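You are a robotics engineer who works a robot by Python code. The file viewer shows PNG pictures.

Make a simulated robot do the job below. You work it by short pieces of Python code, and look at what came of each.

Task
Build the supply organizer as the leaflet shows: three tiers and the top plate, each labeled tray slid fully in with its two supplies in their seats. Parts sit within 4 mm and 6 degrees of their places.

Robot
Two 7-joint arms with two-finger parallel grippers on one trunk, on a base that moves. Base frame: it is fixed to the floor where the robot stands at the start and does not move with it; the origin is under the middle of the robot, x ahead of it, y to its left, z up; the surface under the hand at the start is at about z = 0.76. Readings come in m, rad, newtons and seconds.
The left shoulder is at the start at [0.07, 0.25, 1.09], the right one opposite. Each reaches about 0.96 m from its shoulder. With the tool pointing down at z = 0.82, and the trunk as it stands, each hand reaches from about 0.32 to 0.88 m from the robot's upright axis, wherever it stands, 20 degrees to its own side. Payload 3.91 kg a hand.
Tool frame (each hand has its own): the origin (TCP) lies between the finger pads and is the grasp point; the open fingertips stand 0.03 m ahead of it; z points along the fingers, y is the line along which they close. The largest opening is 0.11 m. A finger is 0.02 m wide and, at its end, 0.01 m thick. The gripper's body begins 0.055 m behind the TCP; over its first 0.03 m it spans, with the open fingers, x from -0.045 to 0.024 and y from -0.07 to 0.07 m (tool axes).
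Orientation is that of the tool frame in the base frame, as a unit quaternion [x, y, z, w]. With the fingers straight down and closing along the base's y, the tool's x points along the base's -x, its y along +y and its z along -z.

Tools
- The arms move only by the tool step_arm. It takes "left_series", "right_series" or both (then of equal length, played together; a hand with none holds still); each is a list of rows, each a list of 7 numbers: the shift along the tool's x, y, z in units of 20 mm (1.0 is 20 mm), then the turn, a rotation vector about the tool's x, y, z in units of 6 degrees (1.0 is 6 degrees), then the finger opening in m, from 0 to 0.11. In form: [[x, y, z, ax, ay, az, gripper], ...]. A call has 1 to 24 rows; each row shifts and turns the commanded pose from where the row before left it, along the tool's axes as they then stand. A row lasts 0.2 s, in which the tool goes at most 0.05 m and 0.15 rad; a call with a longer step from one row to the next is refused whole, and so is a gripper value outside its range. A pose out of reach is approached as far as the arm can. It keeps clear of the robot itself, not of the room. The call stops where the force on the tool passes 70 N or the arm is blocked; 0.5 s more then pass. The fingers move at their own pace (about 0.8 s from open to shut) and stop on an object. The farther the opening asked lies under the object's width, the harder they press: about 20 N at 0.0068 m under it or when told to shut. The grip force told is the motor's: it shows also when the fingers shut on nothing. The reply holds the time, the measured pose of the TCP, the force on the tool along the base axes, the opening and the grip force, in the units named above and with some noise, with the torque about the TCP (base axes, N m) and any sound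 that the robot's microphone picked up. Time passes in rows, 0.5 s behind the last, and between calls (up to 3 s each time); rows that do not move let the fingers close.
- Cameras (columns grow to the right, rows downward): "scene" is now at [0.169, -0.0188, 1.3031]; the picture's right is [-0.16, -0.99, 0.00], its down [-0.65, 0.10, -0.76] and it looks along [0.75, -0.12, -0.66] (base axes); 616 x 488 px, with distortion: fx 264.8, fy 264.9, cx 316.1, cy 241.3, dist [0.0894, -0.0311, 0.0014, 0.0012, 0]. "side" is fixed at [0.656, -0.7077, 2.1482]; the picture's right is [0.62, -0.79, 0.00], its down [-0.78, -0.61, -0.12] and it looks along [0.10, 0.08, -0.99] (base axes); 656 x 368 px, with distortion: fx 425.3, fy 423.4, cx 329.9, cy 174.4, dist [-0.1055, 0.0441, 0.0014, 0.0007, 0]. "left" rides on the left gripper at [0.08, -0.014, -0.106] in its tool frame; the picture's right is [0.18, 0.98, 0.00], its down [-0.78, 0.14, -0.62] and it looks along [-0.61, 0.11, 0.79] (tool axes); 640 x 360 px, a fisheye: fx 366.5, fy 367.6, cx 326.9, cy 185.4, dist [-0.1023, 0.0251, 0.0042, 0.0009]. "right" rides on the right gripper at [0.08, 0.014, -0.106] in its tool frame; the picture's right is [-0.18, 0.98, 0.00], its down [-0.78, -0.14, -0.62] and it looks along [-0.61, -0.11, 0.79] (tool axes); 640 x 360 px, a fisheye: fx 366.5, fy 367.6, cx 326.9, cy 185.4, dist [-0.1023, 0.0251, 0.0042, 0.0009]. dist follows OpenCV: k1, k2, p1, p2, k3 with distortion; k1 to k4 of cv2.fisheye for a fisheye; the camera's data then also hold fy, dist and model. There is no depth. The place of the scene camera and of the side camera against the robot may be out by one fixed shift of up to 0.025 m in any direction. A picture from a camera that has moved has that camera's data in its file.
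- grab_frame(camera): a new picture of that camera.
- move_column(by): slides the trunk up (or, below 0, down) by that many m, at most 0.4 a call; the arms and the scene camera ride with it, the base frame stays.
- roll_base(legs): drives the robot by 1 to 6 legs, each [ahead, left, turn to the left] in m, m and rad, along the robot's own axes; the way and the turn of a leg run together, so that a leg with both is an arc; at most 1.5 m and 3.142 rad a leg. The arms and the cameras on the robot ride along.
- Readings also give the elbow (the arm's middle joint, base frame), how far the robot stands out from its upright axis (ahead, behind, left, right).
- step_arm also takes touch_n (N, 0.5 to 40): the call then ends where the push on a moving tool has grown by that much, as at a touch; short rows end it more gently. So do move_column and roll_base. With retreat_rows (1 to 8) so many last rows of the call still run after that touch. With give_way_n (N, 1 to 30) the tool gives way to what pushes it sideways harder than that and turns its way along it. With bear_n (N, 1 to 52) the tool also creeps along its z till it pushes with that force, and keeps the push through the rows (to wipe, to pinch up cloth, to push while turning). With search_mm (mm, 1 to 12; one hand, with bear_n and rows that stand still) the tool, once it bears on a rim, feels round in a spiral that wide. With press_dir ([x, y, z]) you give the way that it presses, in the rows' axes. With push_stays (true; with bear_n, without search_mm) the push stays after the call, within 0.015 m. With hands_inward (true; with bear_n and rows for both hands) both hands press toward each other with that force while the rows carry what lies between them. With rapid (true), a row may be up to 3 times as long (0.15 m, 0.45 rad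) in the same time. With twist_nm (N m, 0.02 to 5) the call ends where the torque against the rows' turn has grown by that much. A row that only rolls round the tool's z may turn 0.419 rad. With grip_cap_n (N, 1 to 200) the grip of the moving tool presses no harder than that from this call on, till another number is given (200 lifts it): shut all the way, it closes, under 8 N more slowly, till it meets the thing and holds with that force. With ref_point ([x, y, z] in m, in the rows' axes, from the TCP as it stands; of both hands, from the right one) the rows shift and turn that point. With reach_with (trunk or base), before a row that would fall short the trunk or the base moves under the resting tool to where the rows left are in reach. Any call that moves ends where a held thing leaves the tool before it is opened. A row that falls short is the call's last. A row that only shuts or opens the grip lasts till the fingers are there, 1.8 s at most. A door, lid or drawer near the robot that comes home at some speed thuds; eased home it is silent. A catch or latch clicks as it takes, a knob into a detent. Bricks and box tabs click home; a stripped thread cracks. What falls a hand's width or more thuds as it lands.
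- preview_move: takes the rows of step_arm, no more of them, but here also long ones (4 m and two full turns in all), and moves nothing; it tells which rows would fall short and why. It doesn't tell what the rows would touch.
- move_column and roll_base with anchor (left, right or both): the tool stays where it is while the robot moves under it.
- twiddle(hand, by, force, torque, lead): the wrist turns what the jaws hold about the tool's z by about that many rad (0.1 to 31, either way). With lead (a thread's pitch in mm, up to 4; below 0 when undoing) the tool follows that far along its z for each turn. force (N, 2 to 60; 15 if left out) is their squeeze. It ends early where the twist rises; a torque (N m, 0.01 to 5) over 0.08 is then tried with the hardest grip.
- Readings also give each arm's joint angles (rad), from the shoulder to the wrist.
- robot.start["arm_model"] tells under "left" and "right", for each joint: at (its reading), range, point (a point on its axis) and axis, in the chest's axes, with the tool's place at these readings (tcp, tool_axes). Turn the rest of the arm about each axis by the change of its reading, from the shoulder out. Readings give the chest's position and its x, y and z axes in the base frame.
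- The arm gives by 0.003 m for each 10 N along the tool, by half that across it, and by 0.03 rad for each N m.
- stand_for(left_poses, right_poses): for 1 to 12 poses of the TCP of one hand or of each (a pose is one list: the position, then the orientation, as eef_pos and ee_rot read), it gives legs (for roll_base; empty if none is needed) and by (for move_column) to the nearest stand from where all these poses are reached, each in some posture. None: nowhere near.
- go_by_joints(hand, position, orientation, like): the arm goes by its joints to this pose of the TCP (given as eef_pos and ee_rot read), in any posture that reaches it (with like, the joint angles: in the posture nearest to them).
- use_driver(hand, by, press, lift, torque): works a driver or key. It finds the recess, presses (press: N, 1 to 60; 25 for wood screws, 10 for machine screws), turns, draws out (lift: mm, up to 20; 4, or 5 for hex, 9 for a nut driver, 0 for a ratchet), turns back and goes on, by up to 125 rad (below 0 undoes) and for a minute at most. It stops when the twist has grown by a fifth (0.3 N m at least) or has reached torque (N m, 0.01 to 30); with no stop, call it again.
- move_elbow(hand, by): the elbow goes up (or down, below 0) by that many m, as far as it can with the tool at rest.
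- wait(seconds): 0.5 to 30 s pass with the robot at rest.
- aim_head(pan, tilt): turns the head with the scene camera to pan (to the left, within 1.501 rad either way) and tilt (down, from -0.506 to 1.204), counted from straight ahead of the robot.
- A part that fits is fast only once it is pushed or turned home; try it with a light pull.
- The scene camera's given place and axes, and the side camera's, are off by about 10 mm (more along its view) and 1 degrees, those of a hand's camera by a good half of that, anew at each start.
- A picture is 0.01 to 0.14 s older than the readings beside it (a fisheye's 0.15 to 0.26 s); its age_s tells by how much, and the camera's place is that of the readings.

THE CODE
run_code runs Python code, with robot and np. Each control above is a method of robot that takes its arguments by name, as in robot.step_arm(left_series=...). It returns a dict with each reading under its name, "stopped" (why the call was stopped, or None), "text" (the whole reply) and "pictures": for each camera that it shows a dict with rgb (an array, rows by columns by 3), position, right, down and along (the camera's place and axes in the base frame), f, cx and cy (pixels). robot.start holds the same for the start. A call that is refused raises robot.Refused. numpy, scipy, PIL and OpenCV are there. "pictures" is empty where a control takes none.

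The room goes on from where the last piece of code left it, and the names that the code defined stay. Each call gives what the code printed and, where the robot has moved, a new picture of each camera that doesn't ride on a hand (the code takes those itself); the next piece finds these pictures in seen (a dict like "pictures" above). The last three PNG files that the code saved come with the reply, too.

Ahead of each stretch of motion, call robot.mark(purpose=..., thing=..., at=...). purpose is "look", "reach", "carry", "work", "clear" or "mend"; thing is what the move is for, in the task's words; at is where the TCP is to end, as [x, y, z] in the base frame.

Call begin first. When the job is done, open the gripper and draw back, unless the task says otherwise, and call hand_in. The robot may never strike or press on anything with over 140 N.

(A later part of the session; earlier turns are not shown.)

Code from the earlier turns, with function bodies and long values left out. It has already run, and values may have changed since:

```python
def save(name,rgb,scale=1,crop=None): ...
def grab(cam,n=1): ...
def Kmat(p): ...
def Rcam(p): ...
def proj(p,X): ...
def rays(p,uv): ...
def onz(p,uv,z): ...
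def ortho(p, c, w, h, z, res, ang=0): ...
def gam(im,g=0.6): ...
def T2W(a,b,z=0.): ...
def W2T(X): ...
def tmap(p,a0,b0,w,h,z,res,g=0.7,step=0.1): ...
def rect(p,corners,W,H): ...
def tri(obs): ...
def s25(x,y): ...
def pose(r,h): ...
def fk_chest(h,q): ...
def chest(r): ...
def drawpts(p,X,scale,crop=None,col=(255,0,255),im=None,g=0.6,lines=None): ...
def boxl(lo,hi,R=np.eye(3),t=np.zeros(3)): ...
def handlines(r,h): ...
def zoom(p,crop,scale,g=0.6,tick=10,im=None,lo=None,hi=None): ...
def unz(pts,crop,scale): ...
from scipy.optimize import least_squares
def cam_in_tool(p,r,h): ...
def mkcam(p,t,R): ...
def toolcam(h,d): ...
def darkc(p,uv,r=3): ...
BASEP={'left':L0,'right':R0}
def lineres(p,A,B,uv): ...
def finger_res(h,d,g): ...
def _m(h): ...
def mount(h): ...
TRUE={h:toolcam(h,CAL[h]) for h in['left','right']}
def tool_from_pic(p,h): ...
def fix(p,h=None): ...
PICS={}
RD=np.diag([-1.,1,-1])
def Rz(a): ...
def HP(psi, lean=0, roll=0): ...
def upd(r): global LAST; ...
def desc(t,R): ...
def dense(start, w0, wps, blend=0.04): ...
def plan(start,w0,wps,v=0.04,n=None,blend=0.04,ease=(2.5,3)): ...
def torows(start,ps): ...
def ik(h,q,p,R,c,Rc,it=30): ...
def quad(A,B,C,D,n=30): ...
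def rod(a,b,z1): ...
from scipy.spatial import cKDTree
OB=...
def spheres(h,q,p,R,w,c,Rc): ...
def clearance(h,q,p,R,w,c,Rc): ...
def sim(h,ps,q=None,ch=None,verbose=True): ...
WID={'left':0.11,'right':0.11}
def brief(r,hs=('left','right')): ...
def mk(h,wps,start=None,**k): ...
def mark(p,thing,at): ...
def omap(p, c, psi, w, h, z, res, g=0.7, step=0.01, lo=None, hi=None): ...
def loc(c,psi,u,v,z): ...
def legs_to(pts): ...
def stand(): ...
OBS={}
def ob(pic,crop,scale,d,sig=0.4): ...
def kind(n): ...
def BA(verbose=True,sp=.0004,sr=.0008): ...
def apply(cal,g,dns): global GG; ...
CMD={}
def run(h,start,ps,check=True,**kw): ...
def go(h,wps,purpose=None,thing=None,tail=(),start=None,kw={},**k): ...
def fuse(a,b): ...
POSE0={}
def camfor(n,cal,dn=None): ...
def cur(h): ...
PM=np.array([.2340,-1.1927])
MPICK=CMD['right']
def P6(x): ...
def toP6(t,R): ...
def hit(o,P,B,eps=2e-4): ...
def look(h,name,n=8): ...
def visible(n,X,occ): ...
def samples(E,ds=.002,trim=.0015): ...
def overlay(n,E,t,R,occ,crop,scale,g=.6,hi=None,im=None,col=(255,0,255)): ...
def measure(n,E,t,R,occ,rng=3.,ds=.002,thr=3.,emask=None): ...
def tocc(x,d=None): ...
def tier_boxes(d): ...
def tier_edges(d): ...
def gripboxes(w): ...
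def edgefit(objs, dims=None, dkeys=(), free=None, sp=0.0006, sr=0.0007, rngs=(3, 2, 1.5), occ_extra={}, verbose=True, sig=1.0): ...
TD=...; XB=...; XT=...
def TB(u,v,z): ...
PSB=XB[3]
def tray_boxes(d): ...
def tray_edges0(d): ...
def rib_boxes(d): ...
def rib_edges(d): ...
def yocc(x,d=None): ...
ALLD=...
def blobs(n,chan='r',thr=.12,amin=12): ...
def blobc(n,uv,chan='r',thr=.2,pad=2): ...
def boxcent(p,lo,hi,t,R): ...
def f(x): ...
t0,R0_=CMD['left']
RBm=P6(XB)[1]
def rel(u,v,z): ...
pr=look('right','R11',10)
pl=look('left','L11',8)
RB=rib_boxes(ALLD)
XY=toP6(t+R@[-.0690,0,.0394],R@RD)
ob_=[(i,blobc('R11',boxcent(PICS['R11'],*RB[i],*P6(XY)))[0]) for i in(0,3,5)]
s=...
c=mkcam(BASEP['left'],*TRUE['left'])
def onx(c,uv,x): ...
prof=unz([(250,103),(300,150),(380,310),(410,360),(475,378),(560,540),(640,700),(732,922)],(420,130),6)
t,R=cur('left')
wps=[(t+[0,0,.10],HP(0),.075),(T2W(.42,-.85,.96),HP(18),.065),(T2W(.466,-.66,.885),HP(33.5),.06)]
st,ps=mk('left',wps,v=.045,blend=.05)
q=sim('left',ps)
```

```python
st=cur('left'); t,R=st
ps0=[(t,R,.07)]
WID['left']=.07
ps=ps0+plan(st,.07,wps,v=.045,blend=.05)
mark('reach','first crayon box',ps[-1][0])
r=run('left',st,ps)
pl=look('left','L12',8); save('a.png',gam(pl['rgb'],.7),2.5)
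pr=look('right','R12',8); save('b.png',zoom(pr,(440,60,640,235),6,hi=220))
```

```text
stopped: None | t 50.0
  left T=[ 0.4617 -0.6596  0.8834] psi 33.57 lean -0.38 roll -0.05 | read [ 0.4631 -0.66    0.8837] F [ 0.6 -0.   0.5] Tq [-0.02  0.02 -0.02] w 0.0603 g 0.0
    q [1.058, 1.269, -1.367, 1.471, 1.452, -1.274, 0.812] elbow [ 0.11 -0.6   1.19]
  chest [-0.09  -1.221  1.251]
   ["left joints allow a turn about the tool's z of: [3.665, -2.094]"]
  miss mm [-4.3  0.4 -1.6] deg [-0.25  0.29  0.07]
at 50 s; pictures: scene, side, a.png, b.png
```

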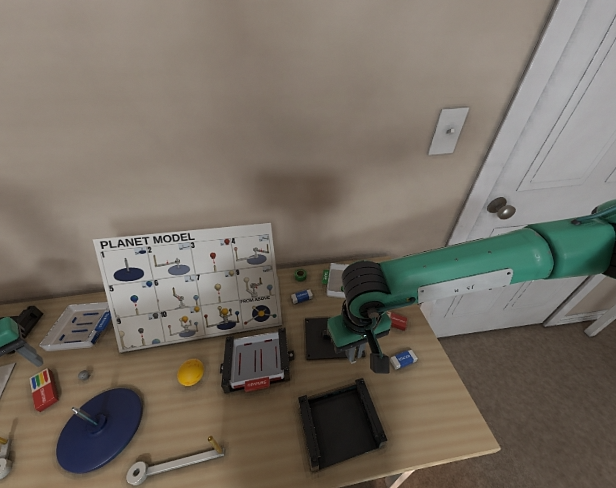

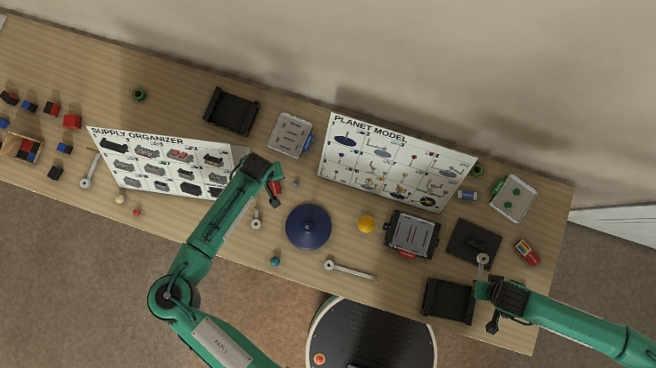

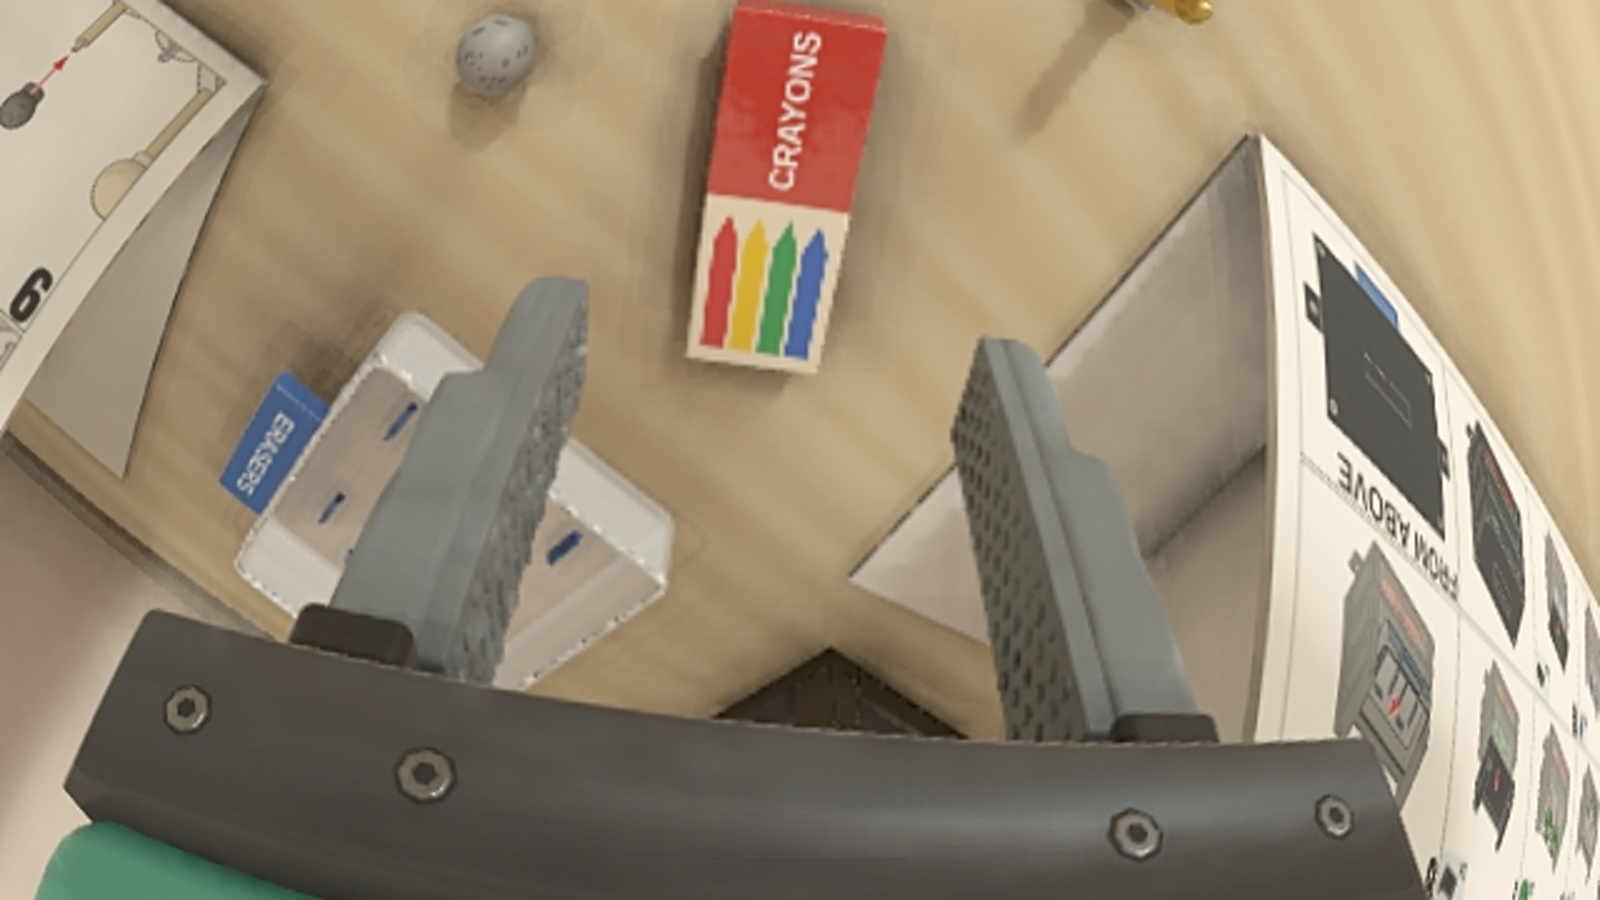

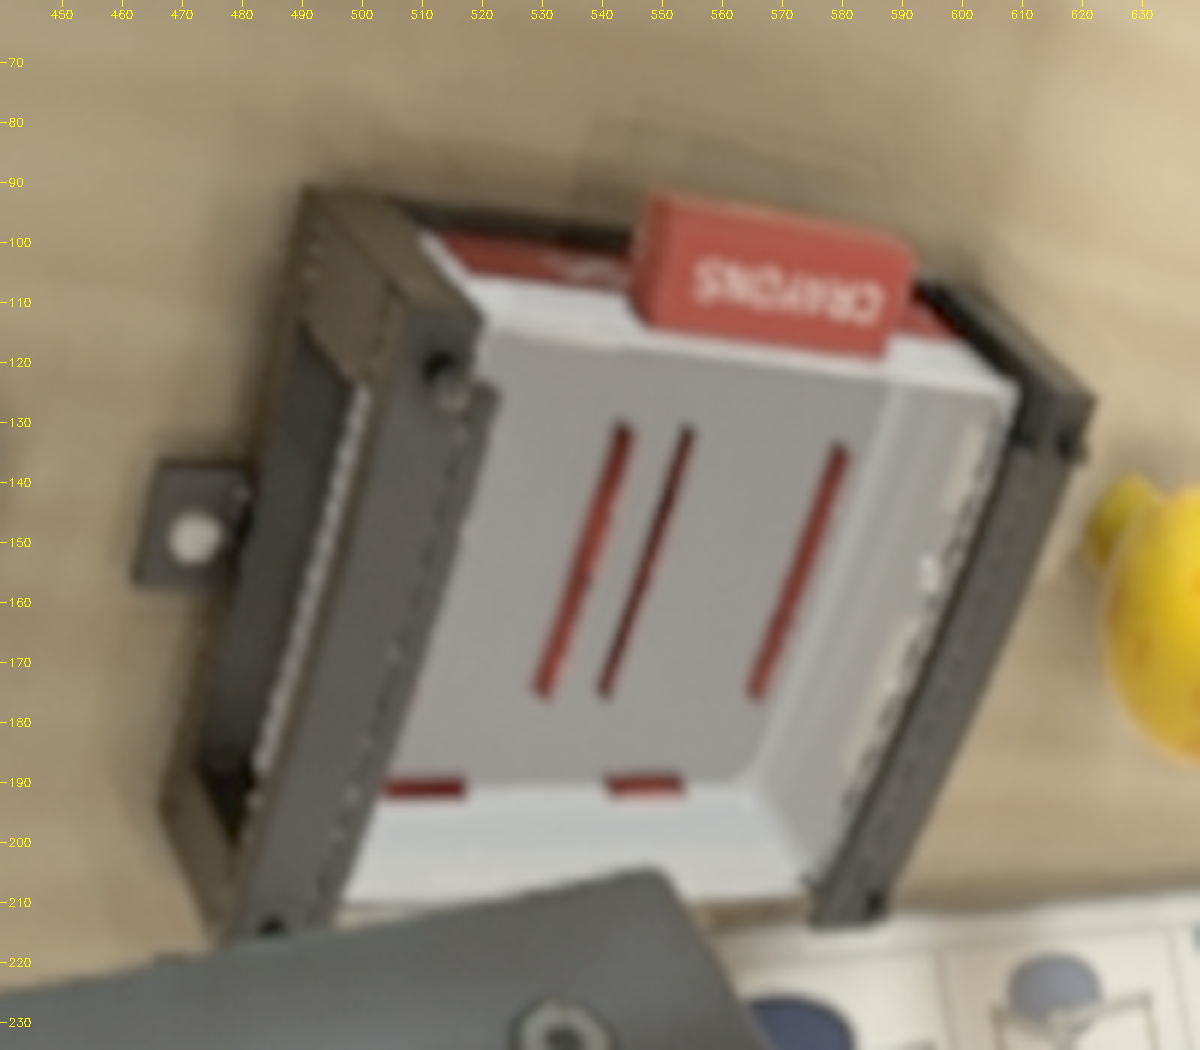

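```python
r=go('right',[(MPICK[0]+[0,0,.075],HP(0),0),(MPICK[0]+[0,0,.0005],HP(0),0)],'carry','short planet arm, back to its place',tail=[.028],v=.035,blend=.03)
pr=look('right','R13',6); save('a.png',gam(pr['rgb'],.7),2)
```

```text
stopped: None | t 53.2
  right T=[ 0.2345 -1.1912  0.812 ] psi 0.17 lean 0.13 roll -0.01 | read [ 0.2341 -1.1902  0.812 ] F [ 0.4  0.3 -0.2] Tq [-0.01 -0.02 -0.03] w 0.0285 g 0.0
    q [1.196, 0.182, -1.953, 1.983, -2.108, 1.339, -1.229] elbow [ 0.34 -1.53  1.1 ]
  chest [-0.089 -1.221  1.252]
   ["right joints allow a turn about the tool's z of: [4.887, -2.094]"]
  miss mm [ 0.5  1.5 -0.5] deg [-0.01 -0.13  0.17]
at 53 s; pictures: scene, side, a.png
```

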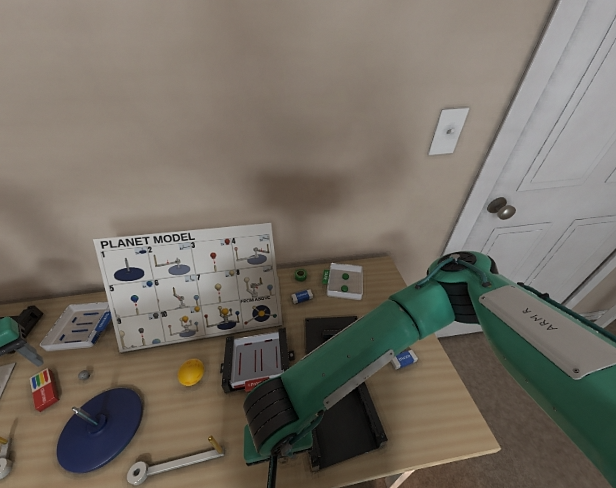

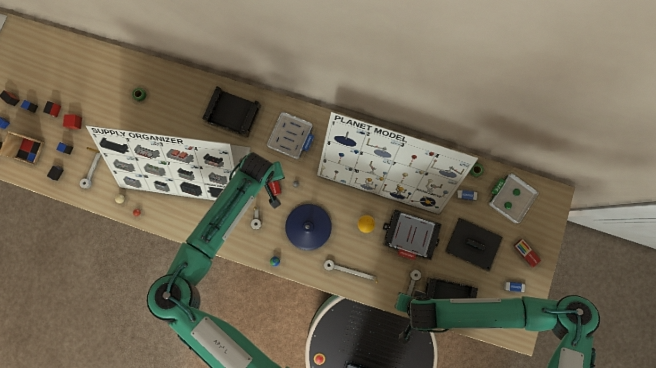

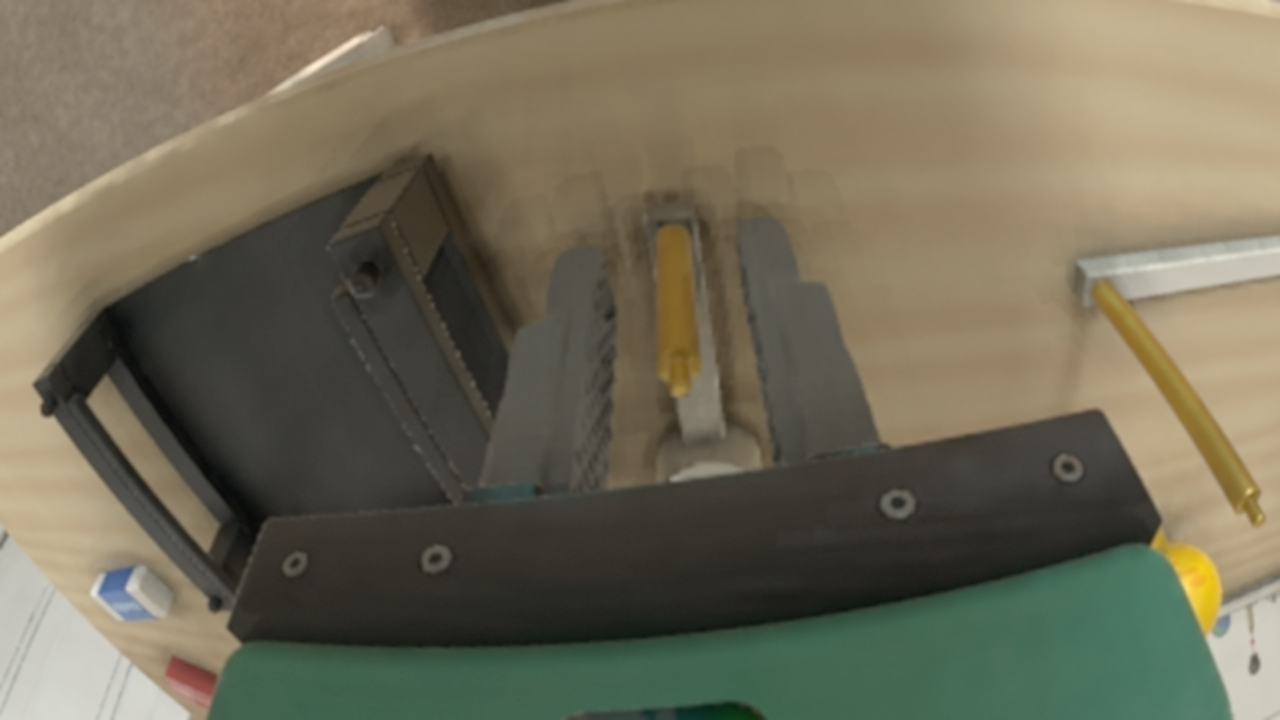

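```python
OB['pins']=np.vstack([OB['pins'],rod(.234,-1.191,.828)]); TREES={k:cKDTree(v) for k,v in OB.items()}
wps=[(T2W(*PM,.89),HP(0),.04),(T2W(.38,-1.40,.93),HP(-65),.055),(T2W(.4924,-1.526,.89),HP(-121.2),.06)]
st,ps=mk('right',wps,v=.045,blend=.05); sim('right',ps)
r=go('right',wps,'reach','second crayon box',v=.045,blend=.05)
pr=look('right','R14',8); save('a.png',gam(pr['rgb'],.7),2.5)
save('b.png',np.hstack([zoom(PICS['L12'],(255,0,375,170),6,g=.8),zoom(pr,(275,0,395,170),6,g=.8)]))
```

```text
right n 19 ikerr 0.0000 margin 0.37 q [ 1.28  0.87 -1.61  1.67 -1.79  1.33 -0.22] elbow [ 0.23 -1.77  1.17] {'pins': (0.01, 'finger', 0)}
stopped: None | t 57.5
  right T=[ 0.4957 -1.5269  0.8914] psi -121.31 lean 0.22 roll 0.09 | read [ 0.4955 -1.5257  0.891 ] F [ 0.3 -0.7 -0.2] Tq [-0.03 -0.02  0.04] w 0.0597 g 0.0
    q [1.283, 0.862, -1.606, 1.656, -1.789, 1.333, -0.223] elbow [ 0.23 -1.77  1.17]
  chest [-0.09  -1.222  1.252]
   ["right joints allow a turn about the tool's z of: [3.316, -2.793]"]
  miss mm [ 3.3 -0.9  1.4] deg [-0.23  0.04 -0.11]
at 57 s; pictures: scene, side, a.png, b.png
```

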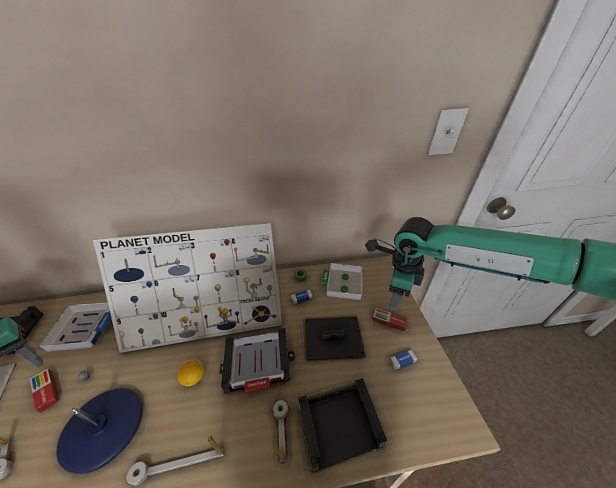

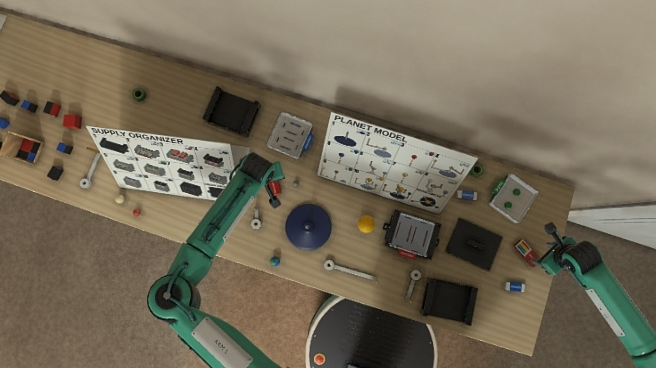

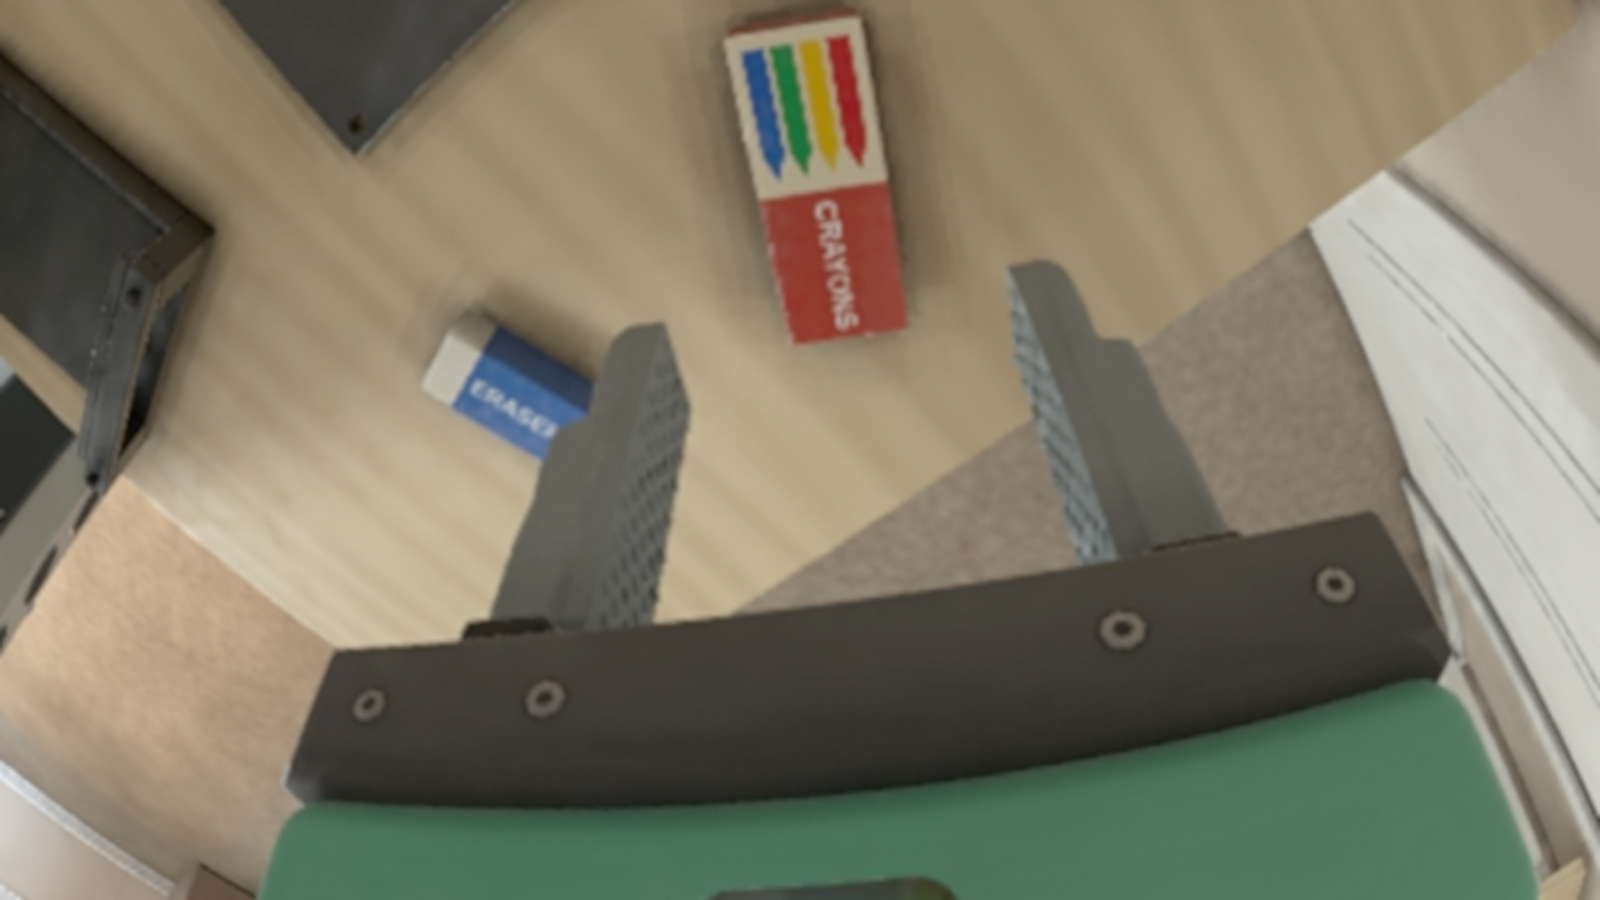

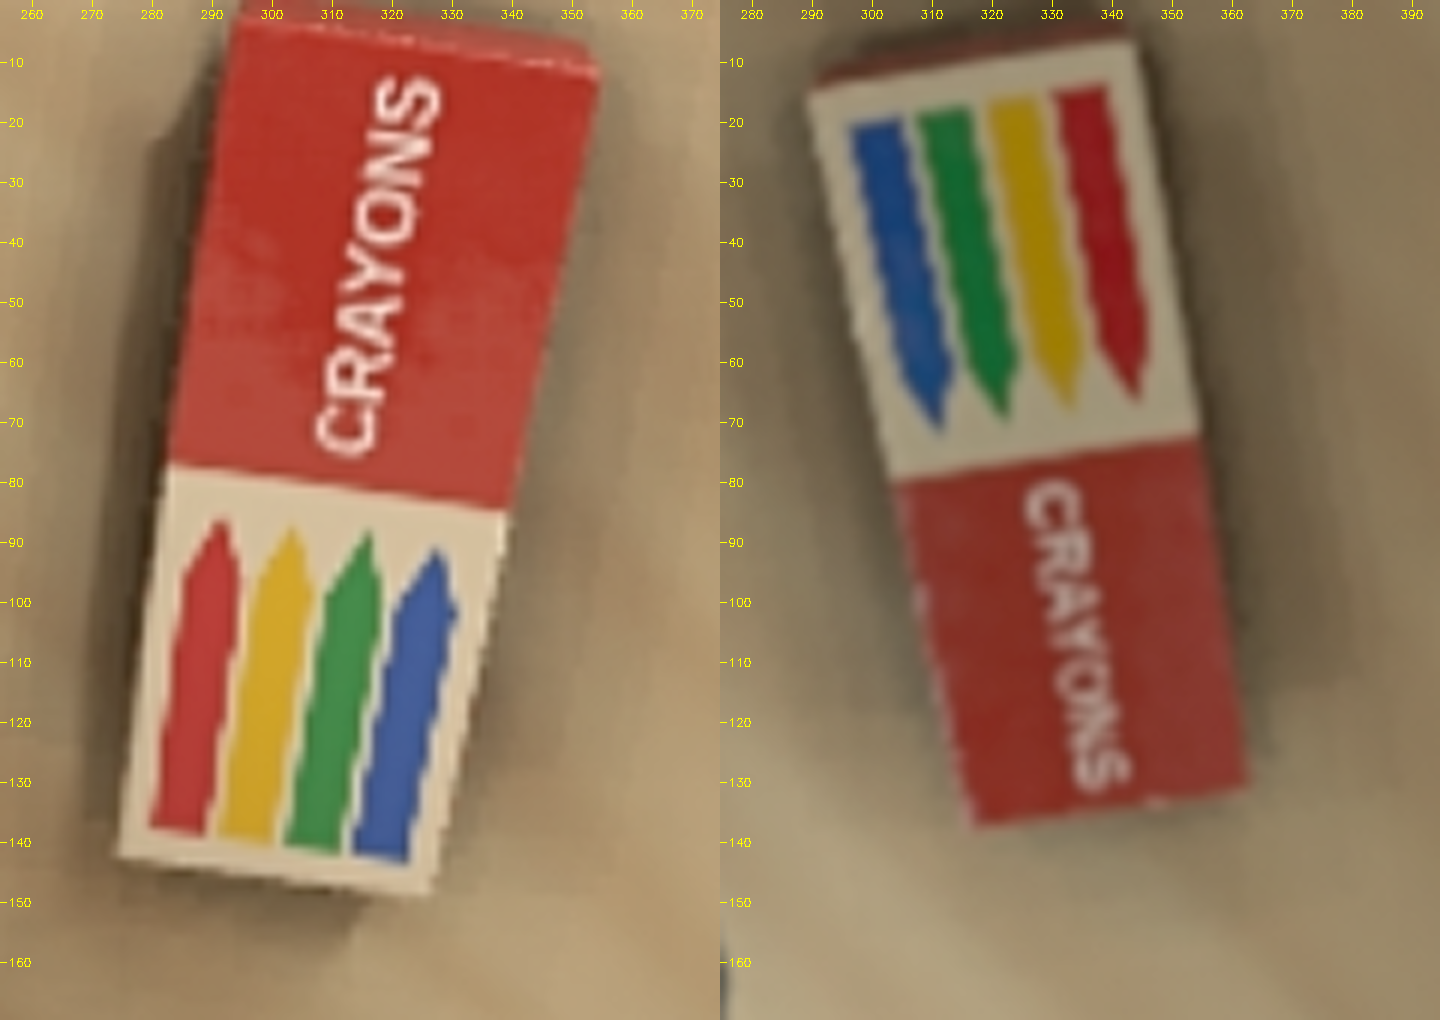

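```python
ob('L12',(255,0),6,{'cr1_a':(116,855),'cr1_b':(430,897),'cr1_c':(165,462),'cr1_d':(510,513),'cr1_e':(229,14),'cr1_f':(603,70)},.3)
ob('R14',(275,0),6,{'cr2_b':(805-720,96),'cr2_a':(1136-720,38),'cr2_d':(891-720,484),'cr2_c':(1202-720,434),'cr2_f':(968-720,831),'cr2_e':(1252-720,787)},.3)
for k in('cr1_a','cr1_b','cr1_c','cr1_d','cr2_a','cr2_b','cr2_c','cr2_d'):
    X,e=tri([(PICS[p],u) for p,(u,s) in OBS[k].items() if p[0] in 'LR' or p=='C1']); print(k,W2T(X),np.round(np.array(e)*1000,1))
def rectfit(n,uv,z):
    X=W2T(onz(PICS[n],uv,z))[:,:2]  # order: far-left, far-right, near-right, near-left along the long axis
    c=X.mean(0); d=(X[0]+X[1]-X[2]-X[3])/2; w=(X[0]+X[3]-X[1]-X[2])/2
    return c,np.degrees(np.arctan2(d[1],d[0])),np.linalg.norm(d),np.linalg.norm(w)
for z in(.775,.777):
    print(z,rectfit('L12',[OBS[k]['L12'][0] for k in('cr1_b','cr1_a','cr1_e','cr1_f')],z))
    print(z,rectfit('R14',[OBS[k]['R14'][0] for k in('cr2_e','cr2_f','cr2_b','cr2_a')],z))
print(desc(*PICS['L12']['tool']),desc(*PICS['R14']['tool']))
```

```text
cr1_a [ 0.5133 -0.6486  0.7758] [0.9 0.6 1.3]
cr1_b [ 0.4968 -0.6176  0.7728] [0.4 0.4]
cr1_c [ 0.4755 -0.6734  0.7758] [0.8 0.6 1. ]
cr1_d [ 0.4565 -0.6453  0.7768] [1.1 1.1 1. ]
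cr2_a [ 0.5299 -1.4964  0.7773] [1.5 0.8 1.8]
cr2_b [ 0.5016 -1.4788  0.7805] [0.6 1.5 1.2]
cr2_c [ 0.5056 -1.5359  0.7763] [0.4 1.3 1.4]
cr2_d [ 0.4769 -1.5171  0.7772] [0.1 1.8 1.9]
0.775 (array([ 0.4663, -0.6583]), np.float64(33.57550509060348), np.float64(0.09237239896252758), np.float64(0.03435181223878678))
0.775 (array([ 0.4905, -1.5284]), np.float64(-122.18230673693924), np.float64(0.09187267986250178), np.float64(0.03447195661900065))
0.777 (array([ 0.4657, -0.6588]), np.float64(33.57550509060353), np.float64(0.09144992903631292), np.float64(0.034008760482448656))
0.777 (array([ 0.491 , -1.5278]), np.float64(-122.18230673693927), np.float64(0.09105975305998021), np.float64(0.03416693473966857))
T=[ 0.4617 -0.6596  0.8834] psi 33.57 lean -0.38 roll -0.05 T=[ 0.4957 -1.5269  0.8914] psi -121.31 lean 0.22 roll 0.09
at 57 s; pictures: none, as the robot has not moved
```

```python
c1=np.array([.4660,-.6585])
r=go('left',[(T2W(*c1,.84),HP(33.6),.052),(T2W(*c1,.7988),HP(33.6),.046)],'reach','first crayon box',start=cur('left'),tail=[0],v=.028)
pl=look('left','L13',8); save('a.png',gam(pl['rgb'],.7),2)
```

```text
stopped: None | t 59.9
  left T=[ 0.4684 -0.6574  0.7983] psi 33.82 lean 0.10 roll -0.12 | read [ 0.4687 -0.6577  0.7978] F [-0.3 -0.2  0. ] Tq [ 0.01 -0.07  0.  ] w 0.033 g 19.9
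    q [0.979, 1.173, -1.435, 1.323, 1.443, -1.112, 0.777] elbow [ 0.14 -0.62  1.16]
  chest [-0.09  -1.222  1.249]
   ["left joints allow a turn about the tool's z of: [3.665, -2.094]"]
  miss mm [ 2.4  1.1 -0.5] deg [-0.04 -0.16  0.22]
at 60 s; pictures: scene, side, a.png
```

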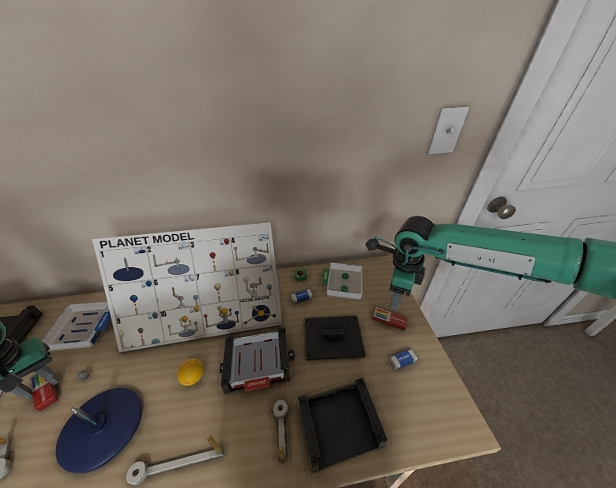

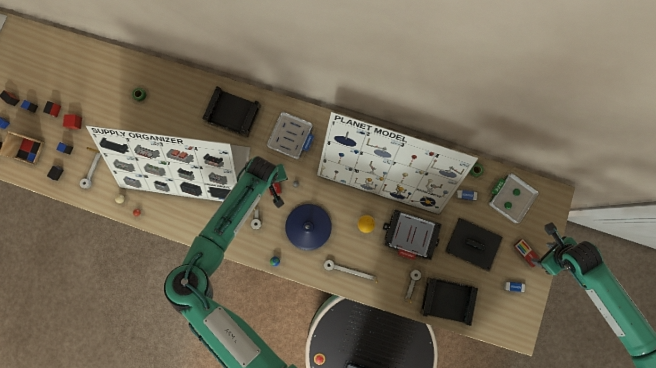

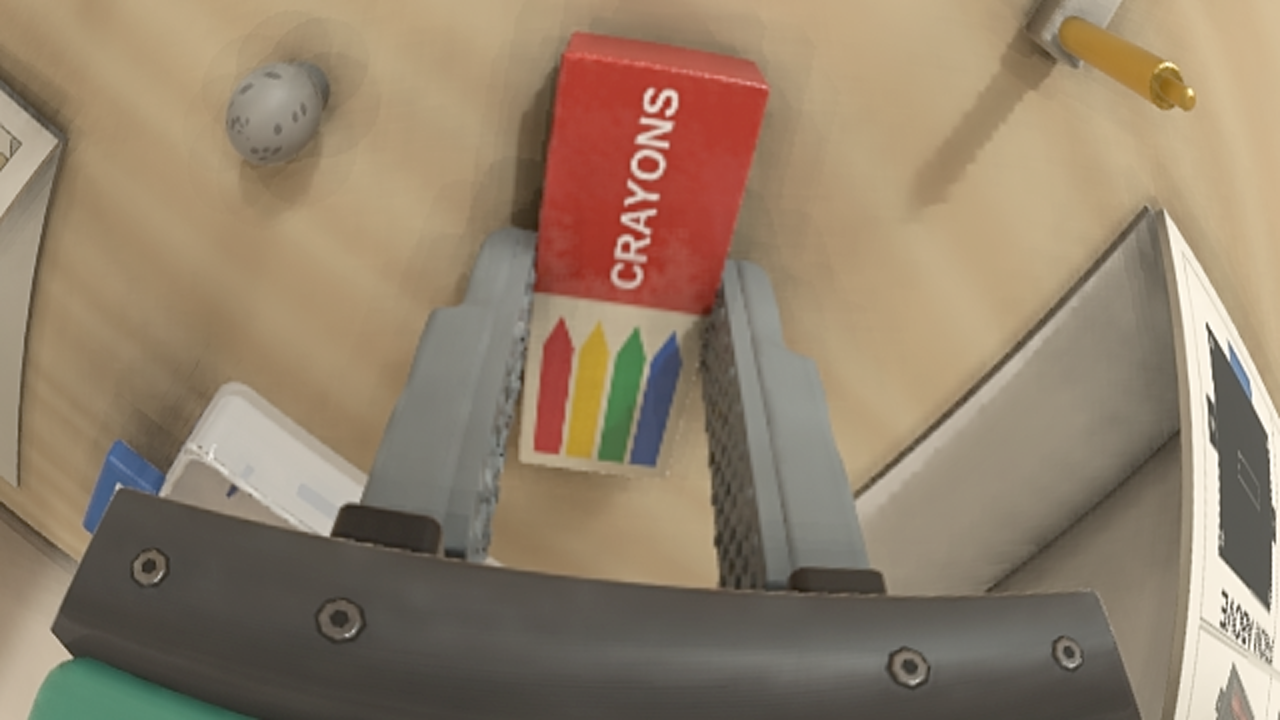

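```python
t,R=CMD['left']
hov=TB(-.001+.0025,.0260,.842)
wps=[(t+[0,0,.11],HP(33.6),0),(T2W(.44,-.88,.94),HP(15),0),(hov+[0,0,.085],HP(PSB),0),(hov,HP(PSB),0)]
st,ps=mk('left',wps,v=.045,blend=.05); sim('left',ps)
r=go('left',wps,'carry','first crayon box',v=.045,blend=.05)
pl=look('left','L14',8); save('a.png',gam(pl['rgb'],.7),2.5)
```

```text
left n 17 ikerr 0.0001 margin 0.46 q [ 1.1   0.58 -1.53  1.76  1.14 -1.44  1.22] elbow [ 0.29 -0.78  1.09] {'supply': (0.025, 'body', 0)}
stopped: None | t 64.4
  left T=[ 0.4409 -1.1124  0.8417] psi 0.01 lean 0.07 roll 0.22 | read [ 0.4414 -1.1132  0.8417] F [ 0.4  0.9 -0.5] Tq [-0.03 -0.06 -0.01] w 0.033 g 20.0
    q [1.096, 0.581, -1.527, 1.751, 1.133, -1.431, 1.215] elbow [ 0.29 -0.78  1.09]
  chest [-0.089 -1.223  1.251]
   ["left joints allow a turn about the tool's z of: [4.363, -2.443]"]
  miss mm [ 2.8  3.7 -0.3] deg [ 0.22 -0.07  0.27]
at 64 s; pictures: scene, side, a.png
```

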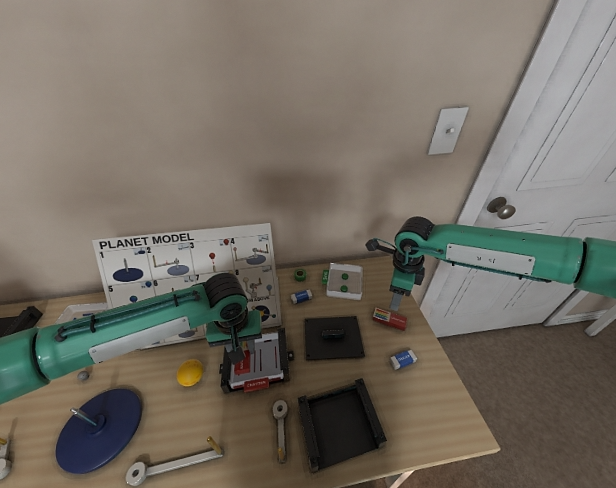

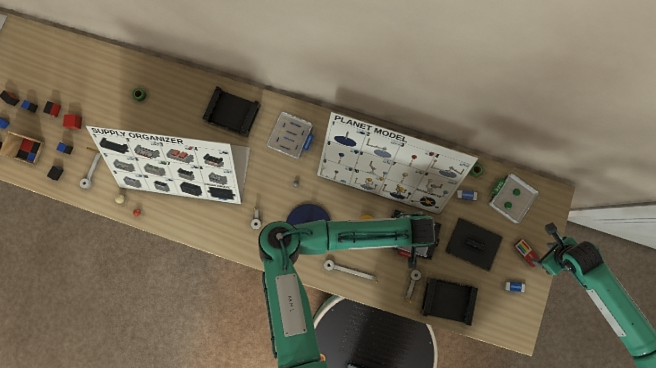

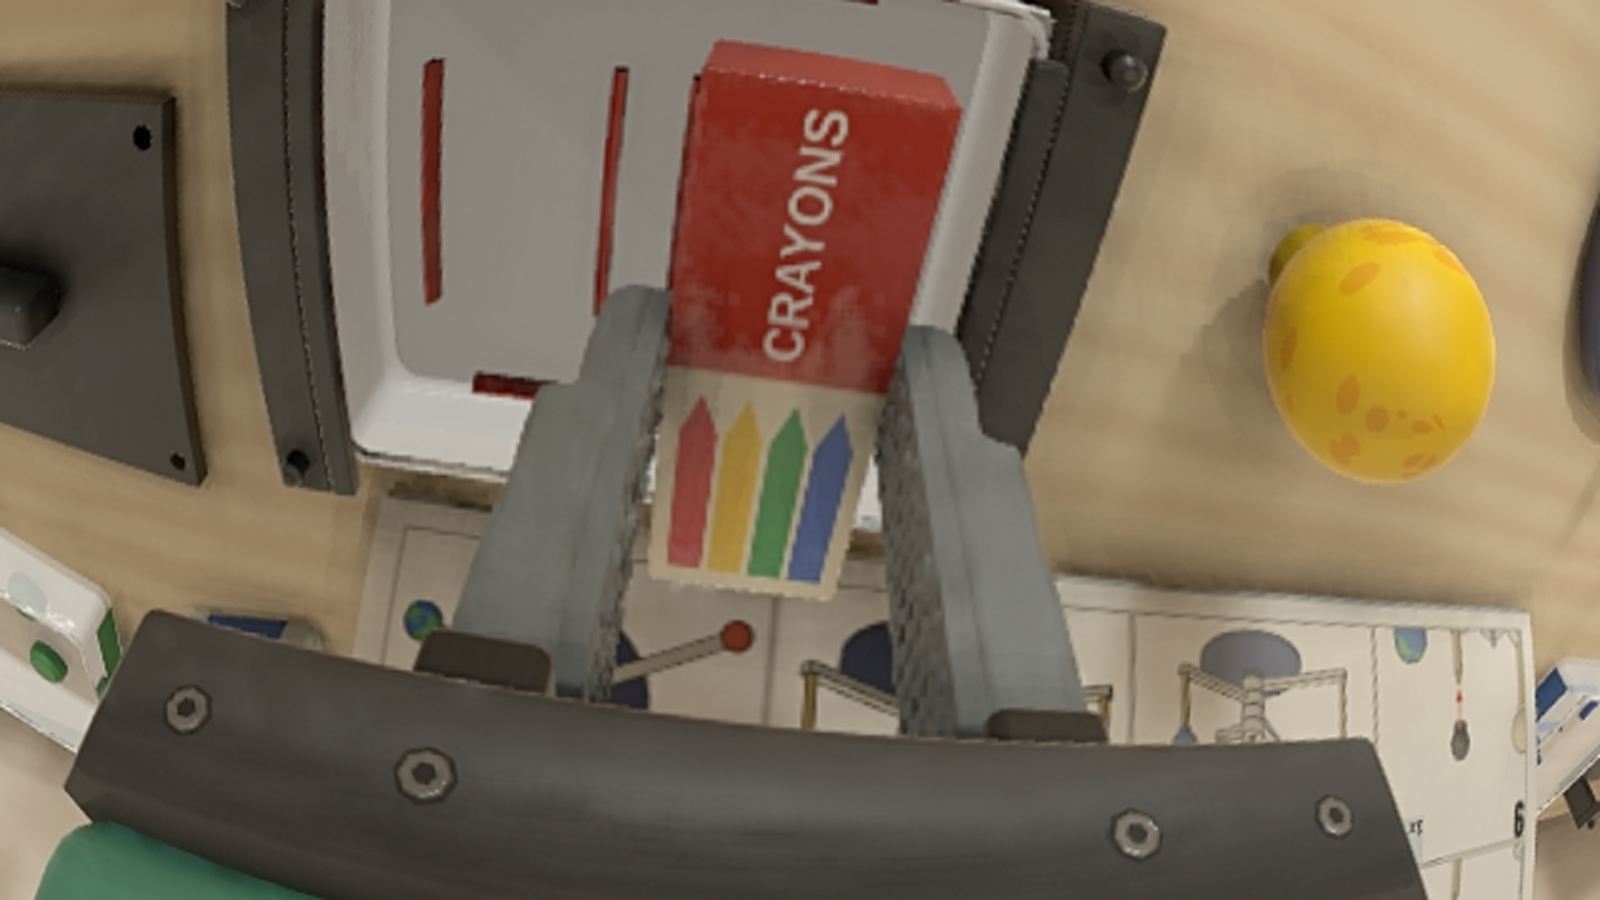

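```python
def box_edges(L,W,H):
    def f(d):
        return np.array(boxl((-L/2,-W/2,0),(L/2,W/2,H)))/1000
    return f
def box_boxes(L,W,H): return lambda d: np.array([[(-L/2,-W/2,0),(L/2,W/2,H)]])/1000
t,R=POSE0['L14']; XC=toP6(t+R@[.0026,0,.0385],R@RD)
cocc=(*P6(XC),box_boxes(92,34,16.5)(0))
_,_,dn=edgefit([dict(x=XB,free=[0],prior=np.full(6,1e-5),pics=['L14'],E=tier_edges,B=tier_boxes)],ALLD,sp=.001,occ_extra={'L14':[cocc,yocc(np.r_[XB[:2],.7625,XB[3:]])]})
t,R=PICS['L14']['tool']; print(desc(t,R))
save('a.png',np.hstack([omap(PICS['L14'],XB[:2],PSB,.17,.15,.7665,.0002,g=.8),omap(PICS['L14'],XB[:2],PSB,.17,.15,.7720,.0002,g=.8)]))
save('b.png',zoom(PICS['L14'],(240,0,400,250),5,g=.8))
save('c.png',overlay('L14',tier_edges(TD),*P6(XB),[tocc(XB)],(80,0,480,220),4))
```

```text
{}
pose [ 0.4365 -1.142   0.7583 -0.257   0.      0.    ] +- [0.]
   0 L14 115 rms 0.27 [-0.3 -2.1 -0.1]
T=[ 0.4407 -1.1145  0.8416] psi -0.00 lean 0.07 roll 0.22
at 64 s; pictures: a.png, b.png, c.png
```

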